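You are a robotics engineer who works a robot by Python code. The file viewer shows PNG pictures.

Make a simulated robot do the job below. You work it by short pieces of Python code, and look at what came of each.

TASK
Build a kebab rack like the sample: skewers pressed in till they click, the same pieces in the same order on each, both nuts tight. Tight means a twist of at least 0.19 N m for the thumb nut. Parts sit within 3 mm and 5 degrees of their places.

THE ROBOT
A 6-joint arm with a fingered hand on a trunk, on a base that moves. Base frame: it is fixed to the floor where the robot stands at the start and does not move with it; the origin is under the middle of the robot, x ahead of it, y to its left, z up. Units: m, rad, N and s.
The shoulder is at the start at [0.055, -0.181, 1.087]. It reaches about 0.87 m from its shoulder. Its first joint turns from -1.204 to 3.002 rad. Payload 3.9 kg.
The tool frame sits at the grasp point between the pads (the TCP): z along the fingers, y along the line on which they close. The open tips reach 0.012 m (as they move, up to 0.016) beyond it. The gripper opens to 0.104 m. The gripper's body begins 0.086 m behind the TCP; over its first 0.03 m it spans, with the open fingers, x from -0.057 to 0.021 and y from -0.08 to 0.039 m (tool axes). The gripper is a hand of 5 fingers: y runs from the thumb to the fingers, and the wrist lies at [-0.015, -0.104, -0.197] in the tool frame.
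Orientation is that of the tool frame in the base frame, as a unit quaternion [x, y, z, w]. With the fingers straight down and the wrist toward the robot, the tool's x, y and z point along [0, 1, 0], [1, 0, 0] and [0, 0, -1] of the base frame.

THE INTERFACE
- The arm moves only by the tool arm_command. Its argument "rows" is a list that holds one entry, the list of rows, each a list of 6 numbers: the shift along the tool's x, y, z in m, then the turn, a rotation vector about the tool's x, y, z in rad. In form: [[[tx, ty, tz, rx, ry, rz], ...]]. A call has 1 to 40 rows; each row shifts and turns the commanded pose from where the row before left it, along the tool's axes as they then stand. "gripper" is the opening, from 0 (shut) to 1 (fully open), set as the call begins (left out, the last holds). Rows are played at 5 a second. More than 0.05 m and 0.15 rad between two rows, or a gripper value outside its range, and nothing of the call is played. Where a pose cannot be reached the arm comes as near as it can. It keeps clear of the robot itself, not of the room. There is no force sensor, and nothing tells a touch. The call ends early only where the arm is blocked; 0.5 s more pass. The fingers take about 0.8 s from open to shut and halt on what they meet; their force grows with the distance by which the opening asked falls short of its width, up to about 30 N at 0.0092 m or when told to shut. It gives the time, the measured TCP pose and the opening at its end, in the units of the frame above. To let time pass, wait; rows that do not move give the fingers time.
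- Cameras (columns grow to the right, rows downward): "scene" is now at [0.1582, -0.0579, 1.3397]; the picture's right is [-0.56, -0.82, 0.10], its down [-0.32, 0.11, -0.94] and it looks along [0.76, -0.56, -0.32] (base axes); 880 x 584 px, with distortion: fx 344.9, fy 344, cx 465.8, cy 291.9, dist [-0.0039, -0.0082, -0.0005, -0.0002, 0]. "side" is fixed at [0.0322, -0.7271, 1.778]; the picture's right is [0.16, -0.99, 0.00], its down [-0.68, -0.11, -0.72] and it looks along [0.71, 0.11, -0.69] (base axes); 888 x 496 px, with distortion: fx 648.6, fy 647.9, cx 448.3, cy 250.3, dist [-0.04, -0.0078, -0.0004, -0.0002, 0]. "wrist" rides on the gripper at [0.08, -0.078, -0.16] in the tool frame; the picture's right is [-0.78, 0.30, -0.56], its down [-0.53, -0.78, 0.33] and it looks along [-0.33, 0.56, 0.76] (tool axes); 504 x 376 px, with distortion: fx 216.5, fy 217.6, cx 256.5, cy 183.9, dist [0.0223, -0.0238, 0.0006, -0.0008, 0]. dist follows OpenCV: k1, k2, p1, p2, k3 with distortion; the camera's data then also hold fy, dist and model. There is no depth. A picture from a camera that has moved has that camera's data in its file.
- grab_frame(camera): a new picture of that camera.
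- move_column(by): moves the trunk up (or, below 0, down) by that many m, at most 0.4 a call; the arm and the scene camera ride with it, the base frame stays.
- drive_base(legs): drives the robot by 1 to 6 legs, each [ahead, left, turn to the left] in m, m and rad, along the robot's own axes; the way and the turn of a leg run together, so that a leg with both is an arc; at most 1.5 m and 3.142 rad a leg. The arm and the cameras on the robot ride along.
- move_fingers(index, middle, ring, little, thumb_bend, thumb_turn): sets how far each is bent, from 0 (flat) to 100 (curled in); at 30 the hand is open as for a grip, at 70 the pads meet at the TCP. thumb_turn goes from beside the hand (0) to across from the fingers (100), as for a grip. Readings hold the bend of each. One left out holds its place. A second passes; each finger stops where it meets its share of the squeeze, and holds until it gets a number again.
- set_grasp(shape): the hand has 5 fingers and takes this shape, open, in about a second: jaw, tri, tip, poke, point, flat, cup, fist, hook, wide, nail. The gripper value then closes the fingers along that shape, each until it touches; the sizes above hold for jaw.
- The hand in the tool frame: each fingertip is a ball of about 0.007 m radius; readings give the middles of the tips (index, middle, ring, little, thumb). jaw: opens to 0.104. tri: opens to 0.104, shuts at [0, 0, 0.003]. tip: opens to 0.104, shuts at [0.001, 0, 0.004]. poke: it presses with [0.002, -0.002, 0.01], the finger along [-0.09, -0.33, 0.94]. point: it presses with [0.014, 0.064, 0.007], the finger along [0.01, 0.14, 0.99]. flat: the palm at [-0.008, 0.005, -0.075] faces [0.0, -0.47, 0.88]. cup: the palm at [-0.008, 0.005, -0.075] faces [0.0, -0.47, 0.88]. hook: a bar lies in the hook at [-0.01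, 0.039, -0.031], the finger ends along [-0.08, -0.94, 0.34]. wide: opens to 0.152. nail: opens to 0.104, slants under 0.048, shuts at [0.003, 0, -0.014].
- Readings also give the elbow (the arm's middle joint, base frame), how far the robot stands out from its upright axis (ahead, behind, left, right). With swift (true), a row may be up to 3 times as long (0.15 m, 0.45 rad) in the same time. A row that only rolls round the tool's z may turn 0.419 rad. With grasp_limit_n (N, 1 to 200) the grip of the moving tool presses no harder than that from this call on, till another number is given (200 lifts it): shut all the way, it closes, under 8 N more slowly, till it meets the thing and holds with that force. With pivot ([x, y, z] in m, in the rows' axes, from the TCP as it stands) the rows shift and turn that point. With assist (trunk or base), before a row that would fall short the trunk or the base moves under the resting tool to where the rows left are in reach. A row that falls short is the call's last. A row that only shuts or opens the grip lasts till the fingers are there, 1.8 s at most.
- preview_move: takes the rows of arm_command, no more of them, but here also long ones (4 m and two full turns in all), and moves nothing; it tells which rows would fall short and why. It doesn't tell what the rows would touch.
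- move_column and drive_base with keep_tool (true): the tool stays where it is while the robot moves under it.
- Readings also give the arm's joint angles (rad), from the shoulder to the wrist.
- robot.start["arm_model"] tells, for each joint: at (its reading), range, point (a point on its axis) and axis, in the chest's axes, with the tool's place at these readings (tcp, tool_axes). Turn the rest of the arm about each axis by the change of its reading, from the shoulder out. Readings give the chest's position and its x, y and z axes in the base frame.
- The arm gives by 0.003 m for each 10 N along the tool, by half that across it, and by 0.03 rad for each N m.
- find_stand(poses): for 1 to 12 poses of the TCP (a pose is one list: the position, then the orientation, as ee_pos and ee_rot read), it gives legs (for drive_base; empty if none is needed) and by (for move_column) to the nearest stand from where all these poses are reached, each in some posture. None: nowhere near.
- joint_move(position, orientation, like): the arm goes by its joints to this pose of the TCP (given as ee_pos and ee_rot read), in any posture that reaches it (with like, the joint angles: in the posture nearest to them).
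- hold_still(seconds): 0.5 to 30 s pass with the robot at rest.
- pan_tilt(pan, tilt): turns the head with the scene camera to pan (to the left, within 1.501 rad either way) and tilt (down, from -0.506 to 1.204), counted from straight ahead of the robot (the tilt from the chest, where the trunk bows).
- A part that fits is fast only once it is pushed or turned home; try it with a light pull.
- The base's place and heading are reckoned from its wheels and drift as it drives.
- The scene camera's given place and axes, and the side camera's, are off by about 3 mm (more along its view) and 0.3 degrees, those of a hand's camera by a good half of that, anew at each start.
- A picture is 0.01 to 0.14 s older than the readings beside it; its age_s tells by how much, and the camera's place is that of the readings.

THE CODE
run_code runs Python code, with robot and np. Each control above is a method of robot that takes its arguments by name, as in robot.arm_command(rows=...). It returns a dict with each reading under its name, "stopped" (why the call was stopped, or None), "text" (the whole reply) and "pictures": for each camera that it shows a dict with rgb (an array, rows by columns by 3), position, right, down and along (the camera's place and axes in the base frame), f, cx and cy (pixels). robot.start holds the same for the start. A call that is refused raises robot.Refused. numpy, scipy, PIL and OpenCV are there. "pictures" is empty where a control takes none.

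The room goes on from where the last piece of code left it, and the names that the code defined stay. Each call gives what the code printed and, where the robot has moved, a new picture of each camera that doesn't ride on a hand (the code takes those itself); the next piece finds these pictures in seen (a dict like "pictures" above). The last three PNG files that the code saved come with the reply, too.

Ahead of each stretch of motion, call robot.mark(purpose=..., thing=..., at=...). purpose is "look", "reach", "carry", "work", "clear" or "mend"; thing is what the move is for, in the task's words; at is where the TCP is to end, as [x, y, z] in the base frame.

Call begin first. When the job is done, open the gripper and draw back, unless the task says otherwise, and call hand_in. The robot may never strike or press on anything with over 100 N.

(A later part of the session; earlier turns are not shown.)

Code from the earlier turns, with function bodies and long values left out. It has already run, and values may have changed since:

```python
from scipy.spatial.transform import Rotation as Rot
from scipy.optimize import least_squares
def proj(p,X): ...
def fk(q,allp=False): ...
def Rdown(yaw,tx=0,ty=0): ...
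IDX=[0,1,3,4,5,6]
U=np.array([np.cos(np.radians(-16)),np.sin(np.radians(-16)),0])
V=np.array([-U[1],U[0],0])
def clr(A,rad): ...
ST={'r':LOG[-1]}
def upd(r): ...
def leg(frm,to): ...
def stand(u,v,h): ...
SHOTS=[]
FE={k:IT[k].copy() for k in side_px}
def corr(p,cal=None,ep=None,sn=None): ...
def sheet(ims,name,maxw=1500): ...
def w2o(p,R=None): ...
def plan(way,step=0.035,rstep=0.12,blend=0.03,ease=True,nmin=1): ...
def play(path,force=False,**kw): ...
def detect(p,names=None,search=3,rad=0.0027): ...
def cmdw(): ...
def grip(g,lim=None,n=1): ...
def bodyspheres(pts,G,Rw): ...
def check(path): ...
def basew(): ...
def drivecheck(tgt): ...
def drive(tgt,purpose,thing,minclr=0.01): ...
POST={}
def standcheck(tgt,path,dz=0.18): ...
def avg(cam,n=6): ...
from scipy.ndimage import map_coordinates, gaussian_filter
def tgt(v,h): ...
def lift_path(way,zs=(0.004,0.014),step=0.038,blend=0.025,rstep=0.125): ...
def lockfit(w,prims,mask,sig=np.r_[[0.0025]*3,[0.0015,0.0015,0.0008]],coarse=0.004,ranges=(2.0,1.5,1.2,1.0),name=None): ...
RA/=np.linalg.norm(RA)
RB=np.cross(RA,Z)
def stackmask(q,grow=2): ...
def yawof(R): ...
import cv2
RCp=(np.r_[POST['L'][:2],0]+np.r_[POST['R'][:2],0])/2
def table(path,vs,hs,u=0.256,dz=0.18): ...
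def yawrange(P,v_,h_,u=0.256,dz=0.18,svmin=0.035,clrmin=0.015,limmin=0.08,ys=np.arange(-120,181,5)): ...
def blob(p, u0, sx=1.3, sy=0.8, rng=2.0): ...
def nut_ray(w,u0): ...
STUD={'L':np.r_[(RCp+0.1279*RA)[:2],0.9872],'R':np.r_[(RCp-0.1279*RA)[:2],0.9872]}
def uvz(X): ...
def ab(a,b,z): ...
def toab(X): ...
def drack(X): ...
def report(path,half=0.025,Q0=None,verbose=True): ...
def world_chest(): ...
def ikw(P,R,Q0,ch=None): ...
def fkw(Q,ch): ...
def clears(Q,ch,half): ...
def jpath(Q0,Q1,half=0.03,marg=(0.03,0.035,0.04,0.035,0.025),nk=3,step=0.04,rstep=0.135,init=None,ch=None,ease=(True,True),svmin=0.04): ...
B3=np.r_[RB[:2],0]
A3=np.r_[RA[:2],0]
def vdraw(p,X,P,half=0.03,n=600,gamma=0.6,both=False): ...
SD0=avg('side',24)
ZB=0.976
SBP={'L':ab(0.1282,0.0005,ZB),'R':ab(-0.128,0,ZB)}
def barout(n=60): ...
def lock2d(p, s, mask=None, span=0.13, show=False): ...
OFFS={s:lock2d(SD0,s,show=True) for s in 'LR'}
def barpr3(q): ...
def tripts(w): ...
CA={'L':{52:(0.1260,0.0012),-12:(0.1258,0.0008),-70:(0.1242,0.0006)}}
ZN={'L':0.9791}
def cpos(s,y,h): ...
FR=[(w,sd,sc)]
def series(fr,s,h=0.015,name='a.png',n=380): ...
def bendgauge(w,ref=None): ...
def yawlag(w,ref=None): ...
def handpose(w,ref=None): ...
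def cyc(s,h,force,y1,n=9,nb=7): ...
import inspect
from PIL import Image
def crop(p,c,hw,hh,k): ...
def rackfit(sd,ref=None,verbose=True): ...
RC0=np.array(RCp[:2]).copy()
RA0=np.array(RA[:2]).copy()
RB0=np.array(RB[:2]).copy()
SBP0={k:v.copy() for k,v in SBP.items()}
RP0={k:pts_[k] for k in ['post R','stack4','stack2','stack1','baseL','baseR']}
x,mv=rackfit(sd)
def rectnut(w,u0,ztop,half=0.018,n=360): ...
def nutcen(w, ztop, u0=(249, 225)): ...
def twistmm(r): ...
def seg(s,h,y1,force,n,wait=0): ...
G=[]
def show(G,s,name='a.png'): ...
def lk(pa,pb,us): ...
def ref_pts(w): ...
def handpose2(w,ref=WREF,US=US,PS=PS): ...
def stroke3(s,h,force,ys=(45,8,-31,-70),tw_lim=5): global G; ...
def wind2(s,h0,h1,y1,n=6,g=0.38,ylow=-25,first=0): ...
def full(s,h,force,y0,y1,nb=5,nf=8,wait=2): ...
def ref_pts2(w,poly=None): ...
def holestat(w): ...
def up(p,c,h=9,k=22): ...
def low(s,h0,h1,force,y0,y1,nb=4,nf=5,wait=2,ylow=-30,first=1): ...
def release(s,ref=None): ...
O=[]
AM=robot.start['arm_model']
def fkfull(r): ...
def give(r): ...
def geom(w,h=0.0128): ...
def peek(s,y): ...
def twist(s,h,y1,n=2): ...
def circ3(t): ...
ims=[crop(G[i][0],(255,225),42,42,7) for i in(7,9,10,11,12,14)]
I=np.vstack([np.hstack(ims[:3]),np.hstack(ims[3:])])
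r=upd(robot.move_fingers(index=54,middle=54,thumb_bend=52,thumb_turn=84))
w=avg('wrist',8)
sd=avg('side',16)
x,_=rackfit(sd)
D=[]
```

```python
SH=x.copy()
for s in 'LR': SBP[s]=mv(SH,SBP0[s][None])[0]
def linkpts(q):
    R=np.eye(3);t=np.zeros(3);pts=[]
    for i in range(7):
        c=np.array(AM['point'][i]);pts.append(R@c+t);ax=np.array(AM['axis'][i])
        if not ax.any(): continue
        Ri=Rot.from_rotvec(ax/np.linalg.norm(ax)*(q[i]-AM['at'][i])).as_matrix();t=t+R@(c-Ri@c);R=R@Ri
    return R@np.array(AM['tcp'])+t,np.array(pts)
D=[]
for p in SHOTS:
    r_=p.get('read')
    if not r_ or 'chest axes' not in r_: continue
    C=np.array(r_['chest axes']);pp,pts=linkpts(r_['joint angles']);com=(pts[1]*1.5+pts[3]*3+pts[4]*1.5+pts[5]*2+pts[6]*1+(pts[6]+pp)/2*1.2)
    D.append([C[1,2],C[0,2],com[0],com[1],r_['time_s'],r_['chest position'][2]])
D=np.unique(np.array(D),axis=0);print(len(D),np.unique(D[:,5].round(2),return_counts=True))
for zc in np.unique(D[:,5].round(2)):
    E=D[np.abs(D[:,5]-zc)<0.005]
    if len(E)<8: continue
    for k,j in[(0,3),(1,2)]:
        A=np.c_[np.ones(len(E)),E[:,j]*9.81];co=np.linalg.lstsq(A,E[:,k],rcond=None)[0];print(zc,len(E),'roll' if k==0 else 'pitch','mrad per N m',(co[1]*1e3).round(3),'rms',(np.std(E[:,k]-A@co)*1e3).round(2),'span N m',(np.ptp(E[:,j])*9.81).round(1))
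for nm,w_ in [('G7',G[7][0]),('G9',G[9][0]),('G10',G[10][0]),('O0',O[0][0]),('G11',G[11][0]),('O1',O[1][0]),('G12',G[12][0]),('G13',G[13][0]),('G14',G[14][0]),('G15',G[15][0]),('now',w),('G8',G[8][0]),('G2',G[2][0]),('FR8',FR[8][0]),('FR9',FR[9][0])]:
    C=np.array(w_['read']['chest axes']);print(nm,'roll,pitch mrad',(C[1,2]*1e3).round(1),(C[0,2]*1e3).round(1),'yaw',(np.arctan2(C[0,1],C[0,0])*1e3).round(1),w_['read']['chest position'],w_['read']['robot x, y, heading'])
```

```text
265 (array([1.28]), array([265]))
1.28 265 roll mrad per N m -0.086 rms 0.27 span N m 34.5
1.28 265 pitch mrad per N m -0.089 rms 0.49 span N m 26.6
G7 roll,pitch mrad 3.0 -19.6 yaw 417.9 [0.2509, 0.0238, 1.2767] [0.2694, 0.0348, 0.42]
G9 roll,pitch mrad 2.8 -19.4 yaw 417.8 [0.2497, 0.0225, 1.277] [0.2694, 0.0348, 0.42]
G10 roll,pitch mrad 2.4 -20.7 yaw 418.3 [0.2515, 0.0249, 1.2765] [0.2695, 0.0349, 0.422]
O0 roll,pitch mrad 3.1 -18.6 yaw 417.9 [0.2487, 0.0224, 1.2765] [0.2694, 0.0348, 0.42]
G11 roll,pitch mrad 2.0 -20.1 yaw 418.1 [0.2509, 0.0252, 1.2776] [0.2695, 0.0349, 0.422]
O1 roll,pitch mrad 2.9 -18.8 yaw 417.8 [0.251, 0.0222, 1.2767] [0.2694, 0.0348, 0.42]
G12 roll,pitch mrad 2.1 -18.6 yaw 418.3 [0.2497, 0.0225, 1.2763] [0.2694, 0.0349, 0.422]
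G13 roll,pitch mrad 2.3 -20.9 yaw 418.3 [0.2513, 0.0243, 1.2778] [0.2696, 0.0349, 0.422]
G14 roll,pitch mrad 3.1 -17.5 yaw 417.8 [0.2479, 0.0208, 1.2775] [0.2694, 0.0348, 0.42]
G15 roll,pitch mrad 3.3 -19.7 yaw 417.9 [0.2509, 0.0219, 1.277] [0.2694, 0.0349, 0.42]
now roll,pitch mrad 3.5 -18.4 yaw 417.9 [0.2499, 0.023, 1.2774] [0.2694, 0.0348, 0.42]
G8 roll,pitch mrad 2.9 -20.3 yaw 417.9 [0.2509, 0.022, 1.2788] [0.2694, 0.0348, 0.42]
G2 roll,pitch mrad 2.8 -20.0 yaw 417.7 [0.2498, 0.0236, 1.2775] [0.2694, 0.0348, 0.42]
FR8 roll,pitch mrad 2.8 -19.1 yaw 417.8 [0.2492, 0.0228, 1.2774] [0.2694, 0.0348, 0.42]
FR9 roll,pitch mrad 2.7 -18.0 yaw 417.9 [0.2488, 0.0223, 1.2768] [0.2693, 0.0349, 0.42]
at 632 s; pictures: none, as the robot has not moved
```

```python
cp,cR=cmdw();P=cp+cR@np.array([0.0016,-0.0015,0]);P[2]=ZN['L']+0.0092;a_,b_,_=toab(P);CA['L']={52:(a_,b_),-70:(a_,b_)};print(CA)
robot.mark(purpose='work',thing='thumb nut',at=[round(float(v_),4) for v_ in P]);play([w2o(P,Rdown(15))],gripper=0.38,grasp_limit_n=28)
w0=avg('wrist',8);print(*geom(w0),w0['read']['fingertips'])
def tilt(r):
    C=np.array(r['chest axes']);return (np.array([C[1,2],C[0,2]])*1e3).round(1)
def peek(s,y,ref=None):
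    w=avg('wrist',8);sd=avg('side',12);r=w['read'];x,_=rackfit(sd,verbose=False)
    print('   circle',*circ3(r['fingertips']),'tips',[r['fingertips'][i] for i in(0,1,4)],r['bend'],'tilt',tilt(r),'rack',(x[:2]*1e3).round(2),np.degrees(x[2]).round(2),'px',nutcen(w,0,(252,224)).round(1),'z',r['ee_pos'][2]);G.append((w,sd,y,30));return x,r
print(tilt(w0['read']));n0=len(G)
grip(0,28);x,r=peek('L',15)
upd(robot.move_fingers(thumb_turn=94));x,r=peek('L',15)
show(G[n0:],'L')
```

```text
{'L': {52: (np.float64(0.12215012832985586), np.float64(-0.0066766780609914264)), -70: (np.float64(0.12215012832985586), np.float64(-0.0066766780609914264))}}
t=632.7 rows=1 {'err': 0.0, 'sv': 0.079, 'clr': 0.025, 'lim': 0.65, 'dq': 0.06} world [ 1.0151 -0.1541  0.9855] err mm [-0.1  2.1 -2.8] mrad [3. 0. 1.] w 0.0401
nut [1.9 1. ] angles [ 16. -23.   5.] dist [26.3 27.3 29.9] [56.0, 55.0, 95.0, 96.0, 54.0, 100.0] [0.25, 0.0229, 1.2774] [[0.0093, 0.0262, 0.0039], [-0.0087, 0.0262, 0.0031], [-0.0248, -0.0071, -0.0562], [-0.0353, -0.0086, -0.0623], [-0.0006, -0.0288, 0.0033]]
[  3.6 -18.3]
t 634.9 w 0.0161 [63.0, 64.0, 100.0, 100.0, 63.0, 100.0] [[0.0085, 0.0161, 0.004], [-0.0087, 0.0147, 0.004], [-0.0252, -0.0056, -0.0657], [-0.0374, -0.0061, -0.0694], [0.0008, -0.0158, 0.0033]]
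   circle [1.1 1. ] 16.8 tips [[0.0085, 0.0161, 0.004], [-0.0087, 0.0147, 0.004], [0.0008, -0.0158, 0.0033]] [63.0, 64.0, 100.0, 100.0, 63.0, 100.0] tilt [  3.4 -19. ] rack [-2.28 -4.6 ] 1.55 px [250.7 223. ] z 0.9854
   circle [  2.6 -17.3] 26.9 tips [[0.0082, 0.009, 0.0018], [-0.0078, 0.0075, 0.0011], [0.017, 0.0054, -0.0062]] [70.0, 71.0, 100.0, 100.0, 75.0, 93.0] tilt [  3.4 -20.2] rack [-2.75 -8.02] 2.71 px [246.9 227.9] z 0.986
at 636 s; pictures: scene, side, a.png
```

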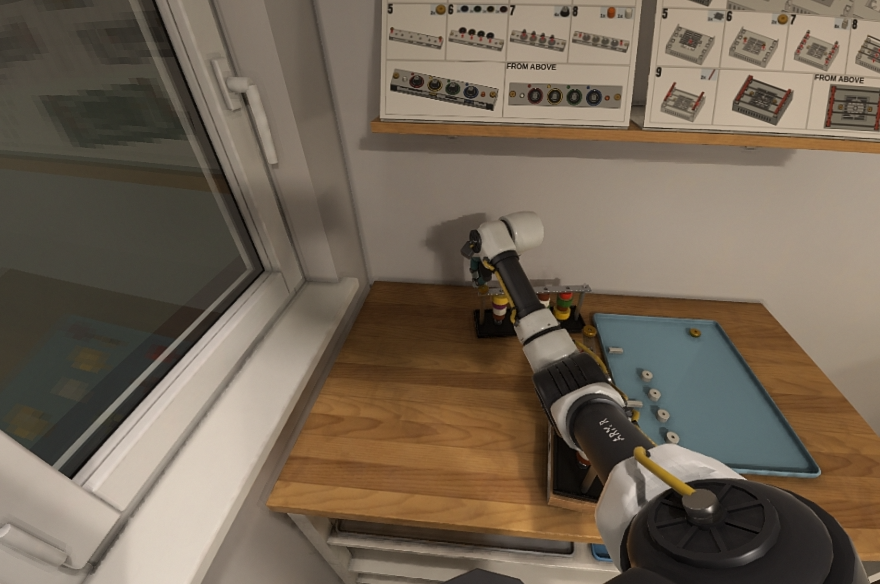

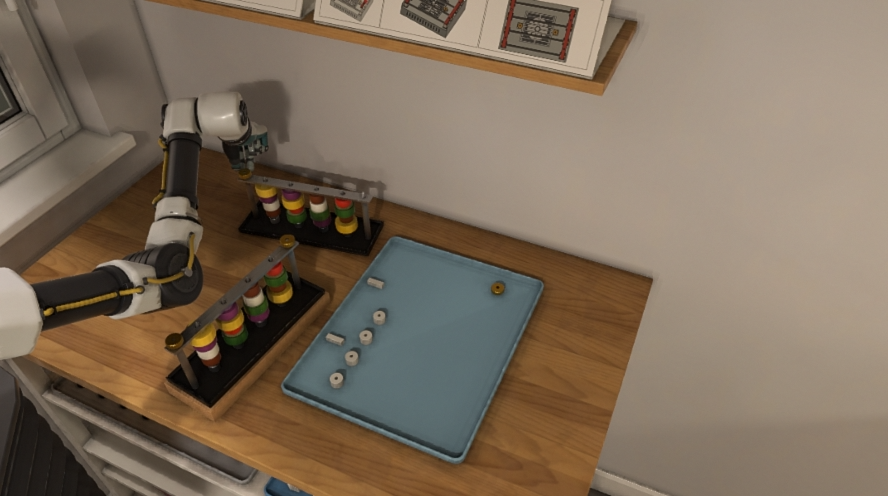

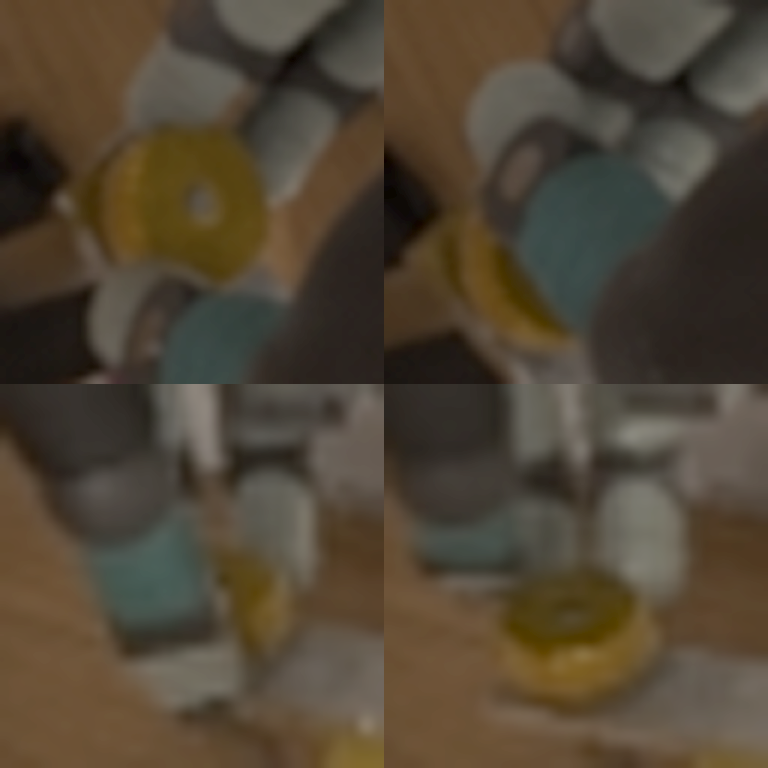

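```python
robot.mark(purpose='clear',thing='thumb nut',at=[round(float(a_),4) for a_ in ST['cmd'][0]])
r=upd(robot.move_fingers(index=54,middle=54,thumb_bend=50,thumb_turn=84));print(r['fingertips'],r['bend'],r['stopped'])
w=avg('wrist',8);sd=avg('side',16);sc=avg('scene',6);O.append((w,sd,0,0))
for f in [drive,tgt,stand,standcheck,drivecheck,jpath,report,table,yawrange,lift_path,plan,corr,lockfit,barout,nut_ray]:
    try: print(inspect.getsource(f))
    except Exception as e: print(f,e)
show(O[-2:],'L')
```

```text
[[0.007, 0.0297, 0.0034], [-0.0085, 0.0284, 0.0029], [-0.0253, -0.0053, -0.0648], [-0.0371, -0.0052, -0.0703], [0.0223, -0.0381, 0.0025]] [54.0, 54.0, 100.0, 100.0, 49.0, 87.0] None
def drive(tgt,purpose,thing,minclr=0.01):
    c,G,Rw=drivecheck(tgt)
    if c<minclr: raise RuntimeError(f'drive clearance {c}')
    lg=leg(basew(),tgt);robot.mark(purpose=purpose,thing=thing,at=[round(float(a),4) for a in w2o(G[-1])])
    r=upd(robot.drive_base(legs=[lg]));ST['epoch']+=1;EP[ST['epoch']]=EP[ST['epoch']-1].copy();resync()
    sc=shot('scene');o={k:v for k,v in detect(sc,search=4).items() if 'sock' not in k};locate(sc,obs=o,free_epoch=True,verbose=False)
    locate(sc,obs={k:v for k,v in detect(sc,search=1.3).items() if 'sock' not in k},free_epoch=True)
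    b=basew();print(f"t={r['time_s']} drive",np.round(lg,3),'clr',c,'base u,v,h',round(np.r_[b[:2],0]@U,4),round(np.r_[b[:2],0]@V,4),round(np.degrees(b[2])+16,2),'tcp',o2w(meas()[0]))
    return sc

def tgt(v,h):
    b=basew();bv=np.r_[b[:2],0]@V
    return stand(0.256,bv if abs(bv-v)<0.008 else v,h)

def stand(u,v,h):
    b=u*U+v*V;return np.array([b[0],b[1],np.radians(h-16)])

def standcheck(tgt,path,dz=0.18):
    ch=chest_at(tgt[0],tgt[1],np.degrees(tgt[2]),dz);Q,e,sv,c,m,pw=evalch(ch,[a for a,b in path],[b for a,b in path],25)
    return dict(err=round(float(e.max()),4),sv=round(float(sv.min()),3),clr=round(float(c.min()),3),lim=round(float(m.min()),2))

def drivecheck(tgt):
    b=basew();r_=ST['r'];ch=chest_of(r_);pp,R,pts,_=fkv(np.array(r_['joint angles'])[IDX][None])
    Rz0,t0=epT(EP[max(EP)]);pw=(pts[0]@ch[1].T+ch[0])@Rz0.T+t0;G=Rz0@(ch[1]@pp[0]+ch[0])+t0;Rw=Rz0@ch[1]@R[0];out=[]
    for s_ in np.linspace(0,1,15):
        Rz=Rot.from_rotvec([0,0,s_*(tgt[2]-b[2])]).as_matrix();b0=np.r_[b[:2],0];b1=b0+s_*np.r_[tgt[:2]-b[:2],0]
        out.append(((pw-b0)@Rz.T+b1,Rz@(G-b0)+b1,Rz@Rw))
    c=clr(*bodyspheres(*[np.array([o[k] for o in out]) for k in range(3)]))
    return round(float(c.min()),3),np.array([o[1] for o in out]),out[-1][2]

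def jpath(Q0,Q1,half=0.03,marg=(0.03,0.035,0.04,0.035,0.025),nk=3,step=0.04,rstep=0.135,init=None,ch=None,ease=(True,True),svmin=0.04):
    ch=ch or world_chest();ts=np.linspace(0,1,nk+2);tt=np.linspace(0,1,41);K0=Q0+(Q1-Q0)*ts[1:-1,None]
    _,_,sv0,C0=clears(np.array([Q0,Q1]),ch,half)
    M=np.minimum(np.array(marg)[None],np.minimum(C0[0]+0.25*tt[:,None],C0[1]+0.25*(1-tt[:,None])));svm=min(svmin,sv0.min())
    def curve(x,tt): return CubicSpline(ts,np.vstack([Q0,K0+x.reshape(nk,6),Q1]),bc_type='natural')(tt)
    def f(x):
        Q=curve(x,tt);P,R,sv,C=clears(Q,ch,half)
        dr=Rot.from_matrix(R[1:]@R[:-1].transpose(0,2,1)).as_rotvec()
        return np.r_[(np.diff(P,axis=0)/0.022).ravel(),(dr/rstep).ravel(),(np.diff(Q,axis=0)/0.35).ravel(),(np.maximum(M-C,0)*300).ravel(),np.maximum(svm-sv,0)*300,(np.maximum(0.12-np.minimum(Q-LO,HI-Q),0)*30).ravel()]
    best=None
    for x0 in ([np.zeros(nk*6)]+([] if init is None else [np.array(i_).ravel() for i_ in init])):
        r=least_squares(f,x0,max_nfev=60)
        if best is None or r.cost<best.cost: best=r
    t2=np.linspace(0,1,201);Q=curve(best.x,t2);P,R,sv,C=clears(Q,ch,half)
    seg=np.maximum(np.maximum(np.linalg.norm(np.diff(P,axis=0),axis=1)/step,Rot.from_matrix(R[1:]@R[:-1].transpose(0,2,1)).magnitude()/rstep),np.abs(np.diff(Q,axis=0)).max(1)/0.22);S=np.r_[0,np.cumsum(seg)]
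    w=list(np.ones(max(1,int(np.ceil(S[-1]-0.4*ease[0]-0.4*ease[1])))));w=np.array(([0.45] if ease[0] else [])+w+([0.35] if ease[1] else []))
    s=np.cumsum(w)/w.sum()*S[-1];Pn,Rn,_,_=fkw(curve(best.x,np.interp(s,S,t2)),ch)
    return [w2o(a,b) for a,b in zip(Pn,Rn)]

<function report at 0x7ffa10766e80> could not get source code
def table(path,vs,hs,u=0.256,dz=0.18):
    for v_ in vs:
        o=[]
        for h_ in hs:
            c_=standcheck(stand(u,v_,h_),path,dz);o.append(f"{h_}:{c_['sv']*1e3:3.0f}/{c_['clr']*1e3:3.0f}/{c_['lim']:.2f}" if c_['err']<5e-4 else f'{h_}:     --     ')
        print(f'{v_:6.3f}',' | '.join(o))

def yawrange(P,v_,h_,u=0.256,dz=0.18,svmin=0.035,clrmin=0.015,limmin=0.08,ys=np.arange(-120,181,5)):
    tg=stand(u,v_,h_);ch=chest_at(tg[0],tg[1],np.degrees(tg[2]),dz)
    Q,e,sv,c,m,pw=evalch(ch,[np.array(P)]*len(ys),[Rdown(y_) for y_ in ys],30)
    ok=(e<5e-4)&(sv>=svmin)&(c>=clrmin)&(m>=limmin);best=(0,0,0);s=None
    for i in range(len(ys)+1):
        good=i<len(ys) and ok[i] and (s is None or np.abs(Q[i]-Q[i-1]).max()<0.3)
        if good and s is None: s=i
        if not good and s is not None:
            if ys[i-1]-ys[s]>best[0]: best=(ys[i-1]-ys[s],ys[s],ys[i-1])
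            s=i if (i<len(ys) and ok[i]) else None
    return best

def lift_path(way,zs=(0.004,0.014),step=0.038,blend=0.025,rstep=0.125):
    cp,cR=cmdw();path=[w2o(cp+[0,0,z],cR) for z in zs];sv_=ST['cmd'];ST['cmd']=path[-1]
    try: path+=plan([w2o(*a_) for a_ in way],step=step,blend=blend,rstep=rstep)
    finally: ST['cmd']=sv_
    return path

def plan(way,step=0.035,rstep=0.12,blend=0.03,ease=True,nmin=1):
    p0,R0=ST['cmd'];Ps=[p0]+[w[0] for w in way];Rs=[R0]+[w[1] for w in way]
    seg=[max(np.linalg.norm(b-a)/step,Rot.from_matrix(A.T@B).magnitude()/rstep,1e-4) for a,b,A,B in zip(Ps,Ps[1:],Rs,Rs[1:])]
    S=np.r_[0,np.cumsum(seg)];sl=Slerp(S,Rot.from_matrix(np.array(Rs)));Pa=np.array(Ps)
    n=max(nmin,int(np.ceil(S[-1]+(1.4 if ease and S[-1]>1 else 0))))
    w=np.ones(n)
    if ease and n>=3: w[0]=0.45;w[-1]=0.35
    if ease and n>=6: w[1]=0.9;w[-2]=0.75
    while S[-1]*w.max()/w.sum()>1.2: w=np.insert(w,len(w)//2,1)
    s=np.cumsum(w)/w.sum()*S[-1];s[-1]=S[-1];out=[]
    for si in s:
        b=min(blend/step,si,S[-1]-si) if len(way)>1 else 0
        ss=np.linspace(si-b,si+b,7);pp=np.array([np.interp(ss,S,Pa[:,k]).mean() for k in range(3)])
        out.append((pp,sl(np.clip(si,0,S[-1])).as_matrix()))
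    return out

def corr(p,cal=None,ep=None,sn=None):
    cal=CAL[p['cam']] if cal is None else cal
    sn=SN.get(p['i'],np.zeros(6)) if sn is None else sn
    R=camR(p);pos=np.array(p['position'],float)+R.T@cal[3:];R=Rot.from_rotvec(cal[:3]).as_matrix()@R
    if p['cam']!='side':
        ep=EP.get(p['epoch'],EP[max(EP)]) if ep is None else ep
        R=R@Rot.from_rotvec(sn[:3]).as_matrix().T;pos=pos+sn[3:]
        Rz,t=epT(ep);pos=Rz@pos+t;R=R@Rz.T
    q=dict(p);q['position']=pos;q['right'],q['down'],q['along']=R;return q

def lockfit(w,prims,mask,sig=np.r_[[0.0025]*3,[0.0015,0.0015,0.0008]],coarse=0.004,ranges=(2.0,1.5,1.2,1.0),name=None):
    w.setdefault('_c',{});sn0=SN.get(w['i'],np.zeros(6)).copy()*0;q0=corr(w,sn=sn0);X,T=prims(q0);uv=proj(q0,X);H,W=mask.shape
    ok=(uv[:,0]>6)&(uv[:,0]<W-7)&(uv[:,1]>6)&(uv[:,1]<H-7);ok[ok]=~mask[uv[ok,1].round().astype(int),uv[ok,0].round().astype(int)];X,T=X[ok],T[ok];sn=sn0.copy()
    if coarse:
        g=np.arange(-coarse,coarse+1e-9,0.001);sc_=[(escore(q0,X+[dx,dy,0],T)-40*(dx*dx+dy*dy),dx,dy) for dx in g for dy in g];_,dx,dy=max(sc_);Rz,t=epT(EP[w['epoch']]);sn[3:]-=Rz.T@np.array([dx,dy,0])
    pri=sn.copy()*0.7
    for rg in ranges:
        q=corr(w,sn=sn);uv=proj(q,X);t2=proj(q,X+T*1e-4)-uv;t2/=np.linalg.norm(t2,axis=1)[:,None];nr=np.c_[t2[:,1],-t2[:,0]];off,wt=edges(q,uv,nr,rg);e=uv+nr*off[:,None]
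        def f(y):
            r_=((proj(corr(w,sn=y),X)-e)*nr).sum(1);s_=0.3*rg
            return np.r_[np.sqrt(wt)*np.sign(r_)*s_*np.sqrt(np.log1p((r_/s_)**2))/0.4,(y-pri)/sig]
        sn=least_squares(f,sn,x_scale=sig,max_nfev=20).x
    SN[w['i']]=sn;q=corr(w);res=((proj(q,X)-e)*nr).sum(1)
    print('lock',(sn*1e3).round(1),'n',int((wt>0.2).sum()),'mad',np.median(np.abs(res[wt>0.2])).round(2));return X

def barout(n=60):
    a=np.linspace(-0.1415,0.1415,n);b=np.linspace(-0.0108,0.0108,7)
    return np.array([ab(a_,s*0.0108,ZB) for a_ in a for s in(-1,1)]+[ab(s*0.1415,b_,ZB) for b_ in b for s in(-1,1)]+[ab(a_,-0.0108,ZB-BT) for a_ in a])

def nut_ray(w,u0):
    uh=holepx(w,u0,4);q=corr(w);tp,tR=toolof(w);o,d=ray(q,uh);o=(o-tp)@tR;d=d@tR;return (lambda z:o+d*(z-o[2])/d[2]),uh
at 637 s; pictures: scene, side, a.png
```

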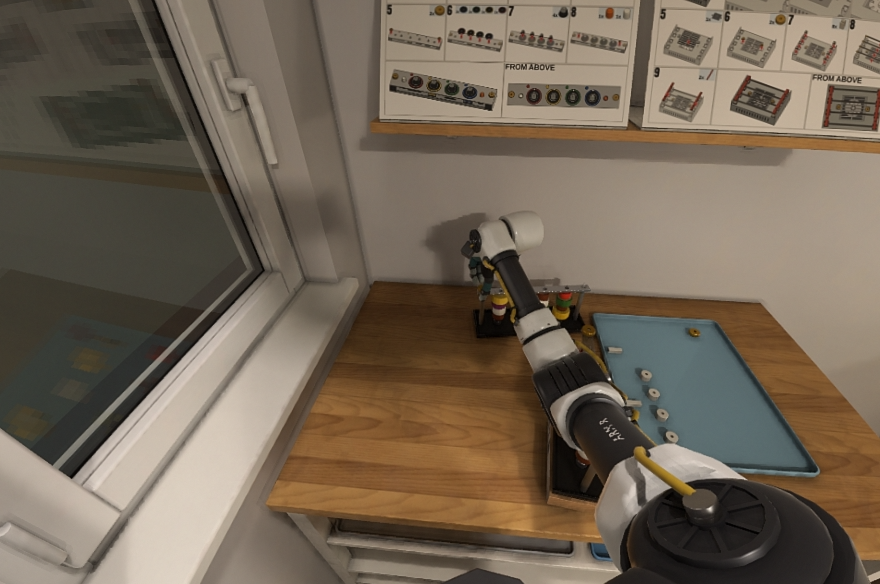

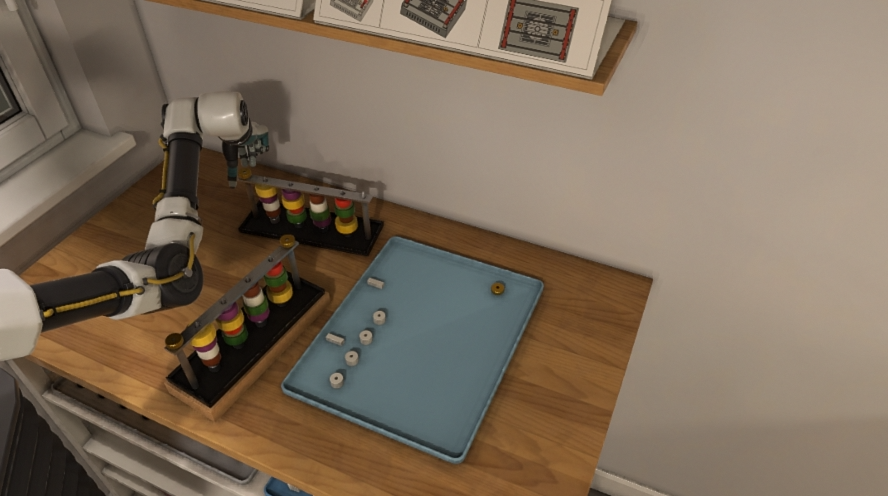

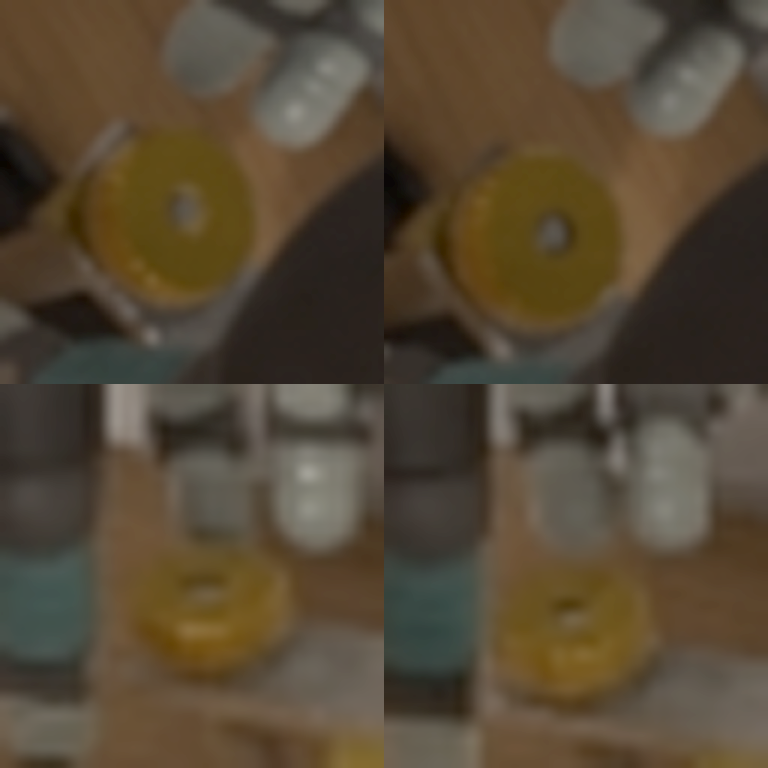

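```python
def patchshift2(pa,pb,u,d0,half=8):
    x,y=int(round(u[0])),int(round(u[1]));m=14;A=np.log(pa['rgbf']+8).astype(np.float32);B=np.log(pb['rgbf']+8).astype(np.float32)
    hp=lambda I:I-cv2.GaussianBlur(I,(0,0),2.5);sl=(slice(y-half-m,y+half+m+1),slice(x-half-m,x+half+m+1));A=hp(A[sl]);B=hp(B[sl])
    yy,xx=np.mgrid[m:2*half+m+1,m:2*half+m+1].astype(float)
    f=lambda d:np.concatenate([(map_coordinates(B[...,c],[yy+d[1],xx+d[0]],order=3)*d[2]-A[m:-m,m:-m,c]).ravel() for c in range(3)])
    return least_squares(f,[d0[0],d0[1],1.],loss='soft_l1',f_scale=0.02).x[:2]
def rackfit(sd,ref=None,verbose=True):
    ref=SD0;q=corr(ref);P=np.array(list(RP0.values()));u0=proj(q,P);d0=proj(q,mv(SH,P))-u0
    D=np.array([patchshift2(ref,sd,u_,d_) for u_,d_ in zip(u0,d0)]);f=lambda x:(proj(q,mv(x,P))-u0-D).ravel()
    r=least_squares(f,SH,x_scale=[1e-3,1e-3,1e-2],loss='cauchy',f_scale=0.07)
    if verbose: print('rack left/away mm',(r.x[:2]*1e3).round(2),'turn deg',np.degrees(r.x[2]).round(2),'res',dict(zip(RP0,f(r.x).reshape(-1,2).round(2).tolist())))
    return r.x,mv
RP0.pop('backL',None)
SH=np.array([-0.00275,-0.008,np.radians(2.7)]);SH,_=rackfit(sd);SH,_=rackfit(sd)
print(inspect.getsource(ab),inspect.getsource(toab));print(OFFS,RCp,RA,RB,A3,B3,STUD,POST)
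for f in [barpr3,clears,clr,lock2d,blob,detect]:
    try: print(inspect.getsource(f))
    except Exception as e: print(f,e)
```

```text
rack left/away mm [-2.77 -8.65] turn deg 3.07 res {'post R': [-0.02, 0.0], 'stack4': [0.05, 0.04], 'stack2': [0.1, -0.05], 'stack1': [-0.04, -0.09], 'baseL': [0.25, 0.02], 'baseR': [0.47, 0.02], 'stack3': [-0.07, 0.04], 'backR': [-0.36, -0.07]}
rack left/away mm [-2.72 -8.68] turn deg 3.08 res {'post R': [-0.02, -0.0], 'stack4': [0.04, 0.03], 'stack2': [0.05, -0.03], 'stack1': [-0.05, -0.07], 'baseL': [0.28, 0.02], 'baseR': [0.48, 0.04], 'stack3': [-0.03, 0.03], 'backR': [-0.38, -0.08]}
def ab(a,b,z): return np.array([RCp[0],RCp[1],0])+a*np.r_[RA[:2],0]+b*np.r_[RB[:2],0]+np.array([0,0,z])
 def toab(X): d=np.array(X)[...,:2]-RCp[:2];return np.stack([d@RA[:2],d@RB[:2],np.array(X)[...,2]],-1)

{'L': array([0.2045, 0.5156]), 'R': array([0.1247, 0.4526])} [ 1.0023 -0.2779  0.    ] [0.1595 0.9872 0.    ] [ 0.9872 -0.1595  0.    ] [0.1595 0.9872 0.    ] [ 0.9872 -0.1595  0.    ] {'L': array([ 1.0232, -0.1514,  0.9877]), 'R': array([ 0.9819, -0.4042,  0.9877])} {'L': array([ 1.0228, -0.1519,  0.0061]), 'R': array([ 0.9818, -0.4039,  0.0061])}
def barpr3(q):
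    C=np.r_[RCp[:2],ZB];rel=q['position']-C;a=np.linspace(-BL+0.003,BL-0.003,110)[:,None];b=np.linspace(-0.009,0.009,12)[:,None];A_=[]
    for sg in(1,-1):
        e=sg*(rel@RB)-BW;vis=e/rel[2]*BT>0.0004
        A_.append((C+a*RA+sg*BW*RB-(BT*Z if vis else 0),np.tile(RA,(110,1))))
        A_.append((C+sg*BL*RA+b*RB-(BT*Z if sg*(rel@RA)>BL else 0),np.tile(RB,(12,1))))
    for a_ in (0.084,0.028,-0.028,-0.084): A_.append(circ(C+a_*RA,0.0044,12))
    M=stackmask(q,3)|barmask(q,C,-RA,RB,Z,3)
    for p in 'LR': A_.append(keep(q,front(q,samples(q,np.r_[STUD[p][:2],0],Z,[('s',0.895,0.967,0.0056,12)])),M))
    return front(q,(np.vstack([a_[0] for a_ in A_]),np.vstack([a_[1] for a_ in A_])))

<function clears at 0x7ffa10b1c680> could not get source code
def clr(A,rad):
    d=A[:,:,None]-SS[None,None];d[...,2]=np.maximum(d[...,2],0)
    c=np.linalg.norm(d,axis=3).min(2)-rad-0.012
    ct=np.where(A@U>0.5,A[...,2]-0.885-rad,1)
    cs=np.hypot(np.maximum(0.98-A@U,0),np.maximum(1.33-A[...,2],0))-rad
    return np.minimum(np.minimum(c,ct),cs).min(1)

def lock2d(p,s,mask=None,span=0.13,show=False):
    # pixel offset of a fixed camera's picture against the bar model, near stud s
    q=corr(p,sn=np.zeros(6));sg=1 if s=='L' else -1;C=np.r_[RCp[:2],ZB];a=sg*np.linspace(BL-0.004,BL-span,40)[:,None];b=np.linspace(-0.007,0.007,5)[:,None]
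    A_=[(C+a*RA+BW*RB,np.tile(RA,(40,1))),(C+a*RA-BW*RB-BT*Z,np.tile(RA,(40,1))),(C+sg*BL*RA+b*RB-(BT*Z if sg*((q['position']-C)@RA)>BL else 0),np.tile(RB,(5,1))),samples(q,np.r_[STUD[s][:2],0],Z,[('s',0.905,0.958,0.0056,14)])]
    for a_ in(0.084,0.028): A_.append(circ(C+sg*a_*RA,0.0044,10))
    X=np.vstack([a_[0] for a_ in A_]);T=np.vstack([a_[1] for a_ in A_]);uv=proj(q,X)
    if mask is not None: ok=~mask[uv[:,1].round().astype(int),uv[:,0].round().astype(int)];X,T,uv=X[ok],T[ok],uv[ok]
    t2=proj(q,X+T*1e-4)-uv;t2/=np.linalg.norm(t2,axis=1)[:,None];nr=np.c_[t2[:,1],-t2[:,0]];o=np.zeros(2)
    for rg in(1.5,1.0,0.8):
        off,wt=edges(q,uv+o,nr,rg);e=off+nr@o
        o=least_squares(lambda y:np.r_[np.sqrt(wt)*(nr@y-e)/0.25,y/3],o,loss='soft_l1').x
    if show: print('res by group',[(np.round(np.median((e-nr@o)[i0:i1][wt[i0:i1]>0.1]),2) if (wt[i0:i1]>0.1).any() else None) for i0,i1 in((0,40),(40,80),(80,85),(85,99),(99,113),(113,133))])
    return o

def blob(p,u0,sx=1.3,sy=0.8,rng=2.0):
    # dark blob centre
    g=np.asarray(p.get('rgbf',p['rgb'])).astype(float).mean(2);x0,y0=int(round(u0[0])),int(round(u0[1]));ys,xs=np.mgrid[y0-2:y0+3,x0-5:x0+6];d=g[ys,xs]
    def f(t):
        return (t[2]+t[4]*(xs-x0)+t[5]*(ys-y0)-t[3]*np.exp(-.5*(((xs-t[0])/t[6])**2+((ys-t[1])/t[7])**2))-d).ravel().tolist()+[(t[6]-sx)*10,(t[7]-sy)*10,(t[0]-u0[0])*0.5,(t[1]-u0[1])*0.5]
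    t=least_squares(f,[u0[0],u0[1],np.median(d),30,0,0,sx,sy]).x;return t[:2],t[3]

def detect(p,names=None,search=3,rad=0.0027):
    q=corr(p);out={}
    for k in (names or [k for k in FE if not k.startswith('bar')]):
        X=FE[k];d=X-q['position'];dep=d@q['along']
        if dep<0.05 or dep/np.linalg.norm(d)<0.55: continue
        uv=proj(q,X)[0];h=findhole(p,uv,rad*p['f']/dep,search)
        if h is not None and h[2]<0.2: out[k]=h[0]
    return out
at 637 s; pictures: none, as the robot has not moved
```

```python
o_old=[lock2d(SD0,s) for s in 'LR'];print('old offsets',o_old)
STUD0={k:v.copy() for k,v in STUD.items()};POST0={k:v.copy() for k,v in POST.items()}
def setrack(x):
    global RCp,RA,RB,A3,B3,SH
    SH=np.array(x);Rz=Rot.from_rotvec([0,0,x[2]]).as_matrix();RCp=mv(x,np.r_[RC0,0][None])[0];RA=Rz@np.r_[RA0,0];RB=Rz@np.r_[RB0,0];A3=RA.copy();B3=RB.copy()
    for s in 'LR': SBP[s]=mv(x,SBP0[s][None])[0];STUD[s]=mv(x,STUD0[s][None])[0];POST[s]=mv(x,POST0[s][None])[0]
setrack(SH);print([lock2d(sd,s) for s in 'LR'],SBP)
q=corr(SD0)
for nm,X,hf in[('stud R',STUD0['R']-[0,0,0.005],4),('tip4',np.r_[RC0-0.084*RA0,0.978],3),('tip3',np.r_[RC0-0.028*RA0,0.978],3),('tip2',np.r_[RC0+0.028*RA0,0.978],3),('tip1',np.r_[RC0+0.084*RA0,0.978],3)]:
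    u0=proj(q,X)[0];d0=proj(q,mv(SH,X[None]))[0]-u0;print(nm,d0.round(2),(patchshift2(SD0,sd,u0,d0,hf)-d0).round(2))
Xr=SBP['R'];sheet([vdraw(sd,ab(0,0,ZB),barout(),0.17,960,0.7),vdraw(sc,ab(0,0,ZB),barout(),0.17,960,0.7)],'a.png',1950)
PB=FE['nutB']+[0,0,0.0005];print(FE['nutB'],uvz(0,0,0) if False else '',np.r_[SBP['R'][:2],0]@U,np.r_[SBP['R'][:2],0]@V,basew())
for v_ in(-0.03,-0.05,-0.07,-0.09,-0.11):
    print(v_,' | '.join(f"h{h_}: R {yawrange(SBP['R']+[0,0,0.012],v_,h_)[1:]} B {yawrange(PB,v_,h_,svmin=0.025)[1:]}".replace('np.int64','') for h_ in(34,38,42,46)))
```

```text
old offsets [array([0.2045, 0.5156]), array([0.1247, 0.4526])]
[array([0.1058, 0.4613]), array([0.1471, 0.458 ])] {'L': array([ 1.0074, -0.1518,  0.976 ]), 'R': array([ 0.9797, -0.4065,  0.976 ])}
stud R [0.83 0.8 ] [ 0.09 -0.18]
tip4 [0.31 1.52] [-0.03 -0.12]
tip3 [-0.4  2.4] [0.1  0.04]
tip2 [-1.18  3.24] [-0.03  0.06]
tip1 [-2.03  4.06] [0.39 0.18]
[ 0.8703 -0.6851  0.878 ]  1.0537939416828999 -0.12066033175120403 [0.2709 0.0347 0.4191]
-0.03 h34: R ((-65), (30)) B ((-65), (-20)) | h38: R ((-70), (35)) B ((-70), (-15)) | h42: R ((-80), (40)) B ((-75), (-15)) | h46: R ((-85), (40)) B ((-75), (-45))
-0.05 h34: R ((-65), (30)) B ((-70), (-10)) | h38: R ((-70), (35)) B ((-75), (-10)) | h42: R ((-75), (40)) B ((-80), (-10)) | h46: R ((-80), (40)) B ((-80), (-40))
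-0.07 h34: R ((-60), (30)) B ((-70), (-5)) | h38: R ((-65), (35)) B ((-80), (0)) | h42: R ((-75), (40)) B ((-85), (0)) | h46: R ((-80), (45)) B ((-85), (-40))
-0.09 h34: R ((-55), (30)) B ((-75), (0)) | h38: R ((-65), (35)) B ((-80), (5)) | h42: R ((-70), (40)) B ((-85), (5)) | h46: R ((-75), (45)) B ((-90), (-35))
-0.11 h34: R ((-50), (30)) B ((-75), (5)) | h38: R ((-60), (35)) B ((-85), (10)) | h42: R ((-65), (40)) B ((-90), (10)) | h46: R ((-75), (45)) B ((-90), (-25))
at 637 s; pictures: a.png
```

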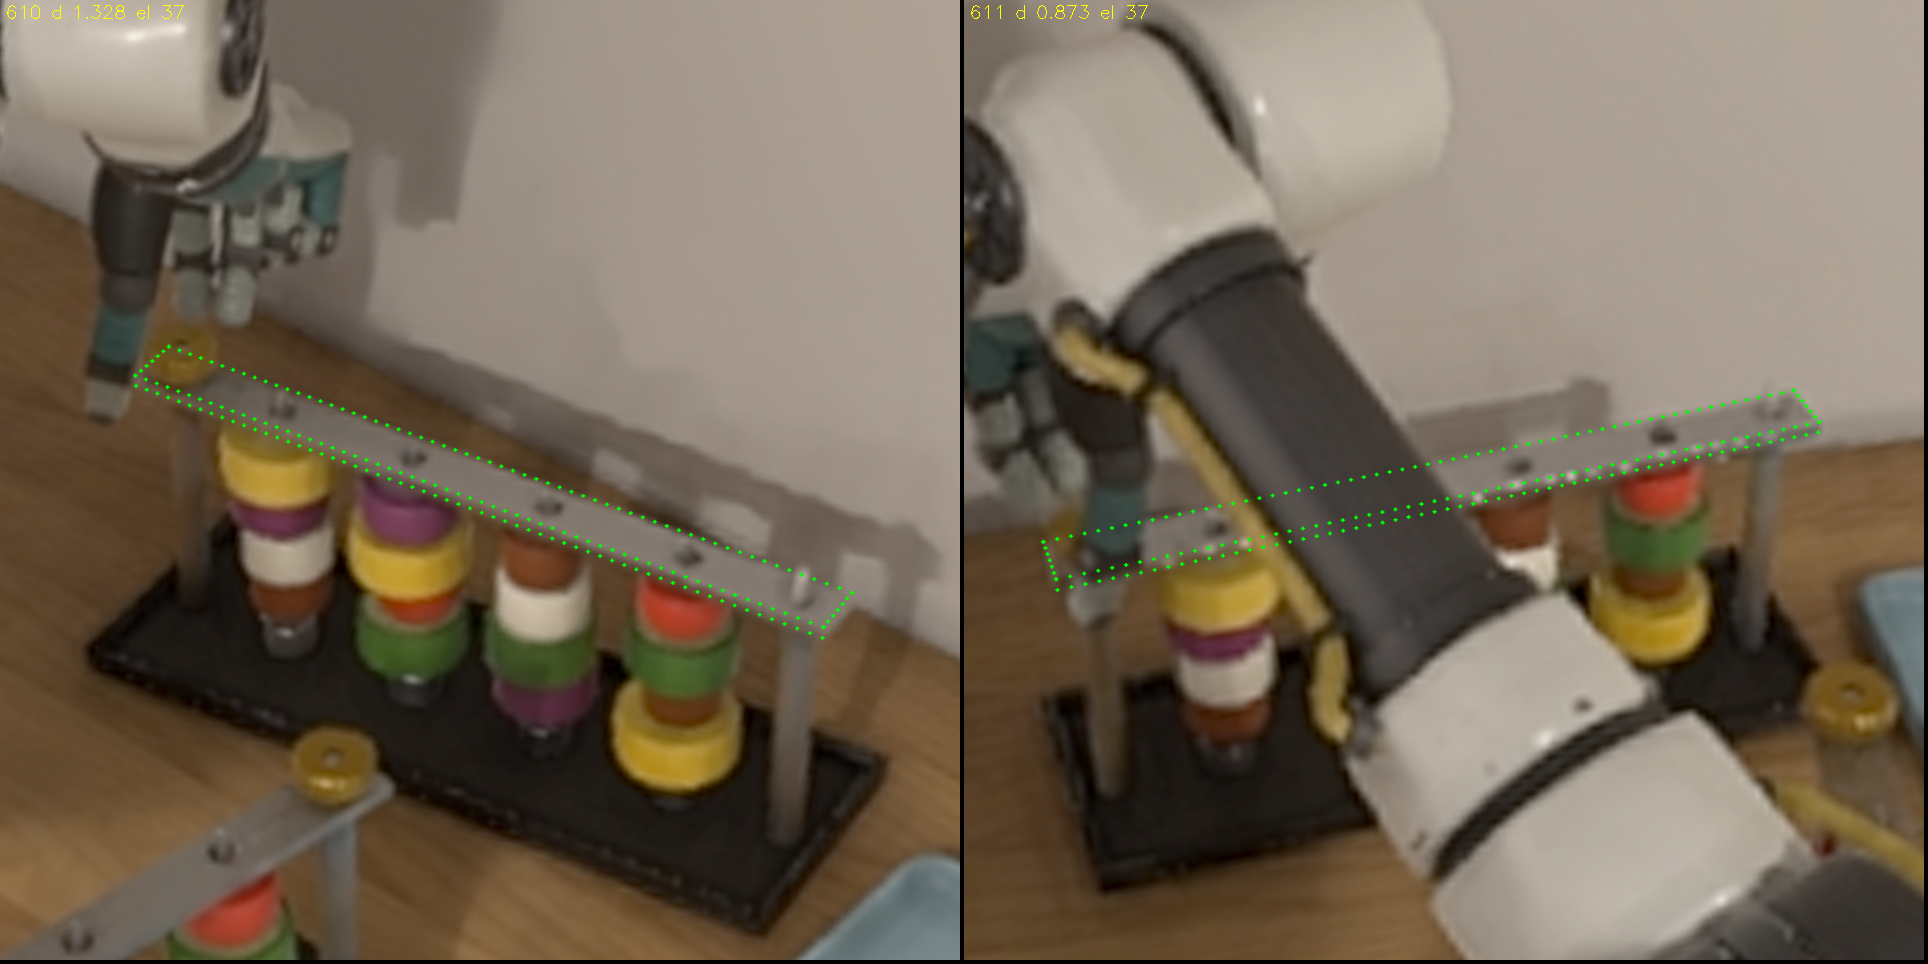

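```python
TG=tgt(-0.07,42);cp,cR=cmdw()
def drivecheck2(tgt,Q):
    b=basew();ch=world_chest();P,R,pts,sv=fkw(Q[None],ch);out=[]
    for s_ in np.linspace(0,1,15):
        Rz=Rot.from_rotvec([0,0,s_*(tgt[2]-b[2])]).as_matrix();b0=np.r_[b[:2],0];b1=b0+s_*np.r_[tgt[:2]-b[:2],0]
        out.append(((pts[0]-b0)@Rz.T+b1,Rz@(P[0]-b0)+b1,Rz@R[0]))
    c=clr(*bodyspheres(*[np.array([o[k] for o in out]) for k in range(3)]));return round(float(c.min()),3),out[-1][1].round(3),round(float(sv[0]),3)
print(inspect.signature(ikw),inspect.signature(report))
for dv,z,yw in[(0,1.05,-20),(-0.05,1.05,-30),(-0.1,1.06,-35),(-0.1,1.09,-35),(-0.2,1.07,-40),(-0.25,1.07,-40)]:
    P=cp+dv*V-0.02*U;P[2]=z;o=ikw(P,Rdown(yw));Q=o[0] if isinstance(o,tuple) else o
    print(dv,z,yw,np.round(Q,2),drivecheck2(TG,np.array(Q).reshape(-1)[:6]))
print(TG,leg(basew(),TG))
```

```text
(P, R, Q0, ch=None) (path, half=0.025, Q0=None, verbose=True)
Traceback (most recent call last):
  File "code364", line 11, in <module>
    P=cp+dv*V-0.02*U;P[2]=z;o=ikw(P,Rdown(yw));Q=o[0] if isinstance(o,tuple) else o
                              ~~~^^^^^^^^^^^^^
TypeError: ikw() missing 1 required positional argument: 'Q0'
at 637 s; pictures: none, as the robot has not moved
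```

```python
Qn=np.array(ST['r']['joint angles'])[IDX]
for dv,z,yw in[(0,1.05,-20),(-0.05,1.05,-30),(-0.1,1.06,-35),(-0.1,1.09,-35),(-0.2,1.07,-40),(-0.25,1.07,-40)]:
    P=cp+dv*V-0.02*U;P[2]=z;o=ikw(P,Rdown(yw),Qn);Q=o[0] if isinstance(o,tuple) else o
    print(dv,z,yw,o if dv==0 else np.round(Q,2),drivecheck2(TG,np.array(Q).reshape(-1)[:6]))
print(TG,leg(basew(),TG),PB)
```

```text
0 1.05 -20 [ 0.8095  0.3949  1.3498 -0.0499 -1.6164  0.5405] (0.006, array([ 0.958, -0.298,  1.05 ]), 0.091)
-0.05 1.05 -30 [ 0.76  0.48  1.39 -0.05 -1.67  0.68] (0.003, array([ 0.946, -0.347,  1.05 ]), 0.085)
-0.1 1.06 -35 [ 0.71  0.6   1.44  0.03 -1.72  0.75] (0.007, array([ 0.934, -0.395,  1.06 ]), 0.076)
-0.1 1.09 -35 [ 0.78  0.6   1.44  0.02 -1.77  0.71] (0.021, array([ 0.934, -0.395,  1.09 ]), 0.075)
-0.2 1.07 -40 [ 0.53  0.91  1.52  0.33 -1.68  0.9 ] (0.046, array([ 0.909, -0.492,  1.07 ]), 0.05)
-0.25 1.07 -40 [ 0.33  1.14  1.55  0.57 -1.55  1.01] (0.045, array([ 0.897, -0.541,  1.07 ]), 0.03)
[ 0.2268 -0.1379  0.4538] [-0.11298516659386952, -0.13775706937107637, 0.03466521459260974] [ 0.8703 -0.6851  0.8785]
at 637 s; pictures: none, as the robot has not moved
```

```python
P=cp-0.19*V-0.02*U;P[2]=1.07
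path=lift_path([(cp+[0,0,0.06]-0.01*V,Rdown(5)),(P,Rdown(-40))],zs=(0.006,0.022),step=0.04,blend=0.03)
rep=report(path,0.04);print(len(path),check(path))
```

```text
Traceback (most recent call last):
  File "code366", line 4, in <module>
    rep=report(path,0.04);print(len(path),check(path))
  File "code270", line 18, in drack
    D.append(np.hypot(np.maximum(r_-SH[s_][0],0),np.maximum(np.abs(X[:,2]-z-0.0096)-0.0096,0)));z+=0.0192
                                    ~~^^^^
IndexError: only integers, slices (`:`), ellipsis (`...`), numpy.newaxis (`None`) and integer or boolean arrays are valid indices
at 637 s; pictures: none, as the robot has not moved
```

```python
import dis,types
mine={'SH','G','O','D','P','E','A','C','w','sd','sc','x','AM','US','PS','UL','PL','WL','SL','TG','PB','seg','low','full','show','geom','peek','twist','tilt','crop','up','give','lk','mv','release','I','im','ims','v','st','er','q','r','X','Xr','Q','Qn','o','co','ok','n0','uh','tw','c','u_','u0','d0','wA','wB','w0','AX'}
def gl(co):
    s={i.argval for i in dis.get_instructions(co) if i.opname=='LOAD_GLOBAL'}
    for k in co.co_consts:
        if isinstance(k,types.CodeType): s|=gl(k)
    return s
for n,f in list(globals().items()):
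    if isinstance(f,types.FunctionType) and f.__code__.co_filename.startswith('code'):
        hit=gl(f.__code__)&mine
        if hit and int(f.__code__.co_filename[4:])<330: print(n,f.__code__.co_filename,hit)
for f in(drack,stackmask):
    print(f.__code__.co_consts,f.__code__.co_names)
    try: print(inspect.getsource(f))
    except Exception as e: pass
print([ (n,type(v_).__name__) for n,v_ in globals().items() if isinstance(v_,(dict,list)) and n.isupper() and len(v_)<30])
```

```text
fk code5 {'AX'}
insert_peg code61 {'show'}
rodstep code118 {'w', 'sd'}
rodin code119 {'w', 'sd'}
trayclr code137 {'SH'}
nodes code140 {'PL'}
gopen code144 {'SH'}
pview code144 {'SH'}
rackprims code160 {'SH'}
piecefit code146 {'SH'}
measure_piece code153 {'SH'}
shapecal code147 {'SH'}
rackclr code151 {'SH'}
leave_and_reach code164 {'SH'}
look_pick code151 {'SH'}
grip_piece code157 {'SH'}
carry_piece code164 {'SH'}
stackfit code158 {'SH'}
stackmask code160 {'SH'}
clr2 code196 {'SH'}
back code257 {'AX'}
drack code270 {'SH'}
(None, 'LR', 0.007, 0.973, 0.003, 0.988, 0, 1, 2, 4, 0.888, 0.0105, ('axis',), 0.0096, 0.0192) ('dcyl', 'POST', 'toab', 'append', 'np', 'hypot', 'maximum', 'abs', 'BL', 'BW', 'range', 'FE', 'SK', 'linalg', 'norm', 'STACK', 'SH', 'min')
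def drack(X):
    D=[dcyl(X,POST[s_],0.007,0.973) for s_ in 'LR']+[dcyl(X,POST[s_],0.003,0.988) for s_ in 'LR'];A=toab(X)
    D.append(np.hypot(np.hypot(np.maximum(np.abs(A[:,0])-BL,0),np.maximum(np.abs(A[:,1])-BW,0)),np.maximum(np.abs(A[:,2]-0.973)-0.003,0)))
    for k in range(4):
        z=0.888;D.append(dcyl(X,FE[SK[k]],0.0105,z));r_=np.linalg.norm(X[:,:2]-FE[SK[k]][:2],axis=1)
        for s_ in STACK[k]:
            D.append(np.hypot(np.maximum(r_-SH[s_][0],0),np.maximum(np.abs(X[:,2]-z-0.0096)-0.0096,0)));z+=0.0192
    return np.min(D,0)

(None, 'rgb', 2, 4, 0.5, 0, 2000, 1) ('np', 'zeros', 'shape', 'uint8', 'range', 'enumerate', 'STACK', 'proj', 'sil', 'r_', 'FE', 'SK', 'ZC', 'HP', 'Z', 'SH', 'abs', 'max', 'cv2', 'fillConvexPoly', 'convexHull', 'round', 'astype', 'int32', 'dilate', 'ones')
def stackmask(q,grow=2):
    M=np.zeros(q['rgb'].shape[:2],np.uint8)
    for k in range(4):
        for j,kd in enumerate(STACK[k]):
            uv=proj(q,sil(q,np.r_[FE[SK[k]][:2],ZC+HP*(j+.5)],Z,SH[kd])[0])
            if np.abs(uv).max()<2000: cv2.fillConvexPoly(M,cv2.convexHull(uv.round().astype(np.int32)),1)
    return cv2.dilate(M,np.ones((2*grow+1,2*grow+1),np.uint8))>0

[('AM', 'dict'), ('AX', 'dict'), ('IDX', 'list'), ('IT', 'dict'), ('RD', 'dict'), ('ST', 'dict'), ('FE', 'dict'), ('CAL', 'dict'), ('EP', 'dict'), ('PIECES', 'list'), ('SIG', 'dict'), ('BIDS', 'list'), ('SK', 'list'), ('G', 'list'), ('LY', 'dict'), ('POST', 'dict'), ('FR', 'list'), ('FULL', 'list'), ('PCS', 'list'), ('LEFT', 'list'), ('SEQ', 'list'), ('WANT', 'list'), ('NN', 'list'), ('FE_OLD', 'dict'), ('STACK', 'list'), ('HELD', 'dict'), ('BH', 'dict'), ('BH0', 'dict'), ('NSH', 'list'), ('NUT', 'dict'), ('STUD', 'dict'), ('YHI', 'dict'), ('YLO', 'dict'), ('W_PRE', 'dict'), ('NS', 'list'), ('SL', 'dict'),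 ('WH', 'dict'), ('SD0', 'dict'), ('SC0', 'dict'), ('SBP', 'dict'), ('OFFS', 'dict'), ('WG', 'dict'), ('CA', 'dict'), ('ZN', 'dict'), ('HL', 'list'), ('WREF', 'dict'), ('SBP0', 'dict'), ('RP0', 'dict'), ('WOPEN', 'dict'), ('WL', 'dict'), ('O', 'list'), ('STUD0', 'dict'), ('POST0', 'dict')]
at 637 s; pictures: none, as the robot has not moved
```

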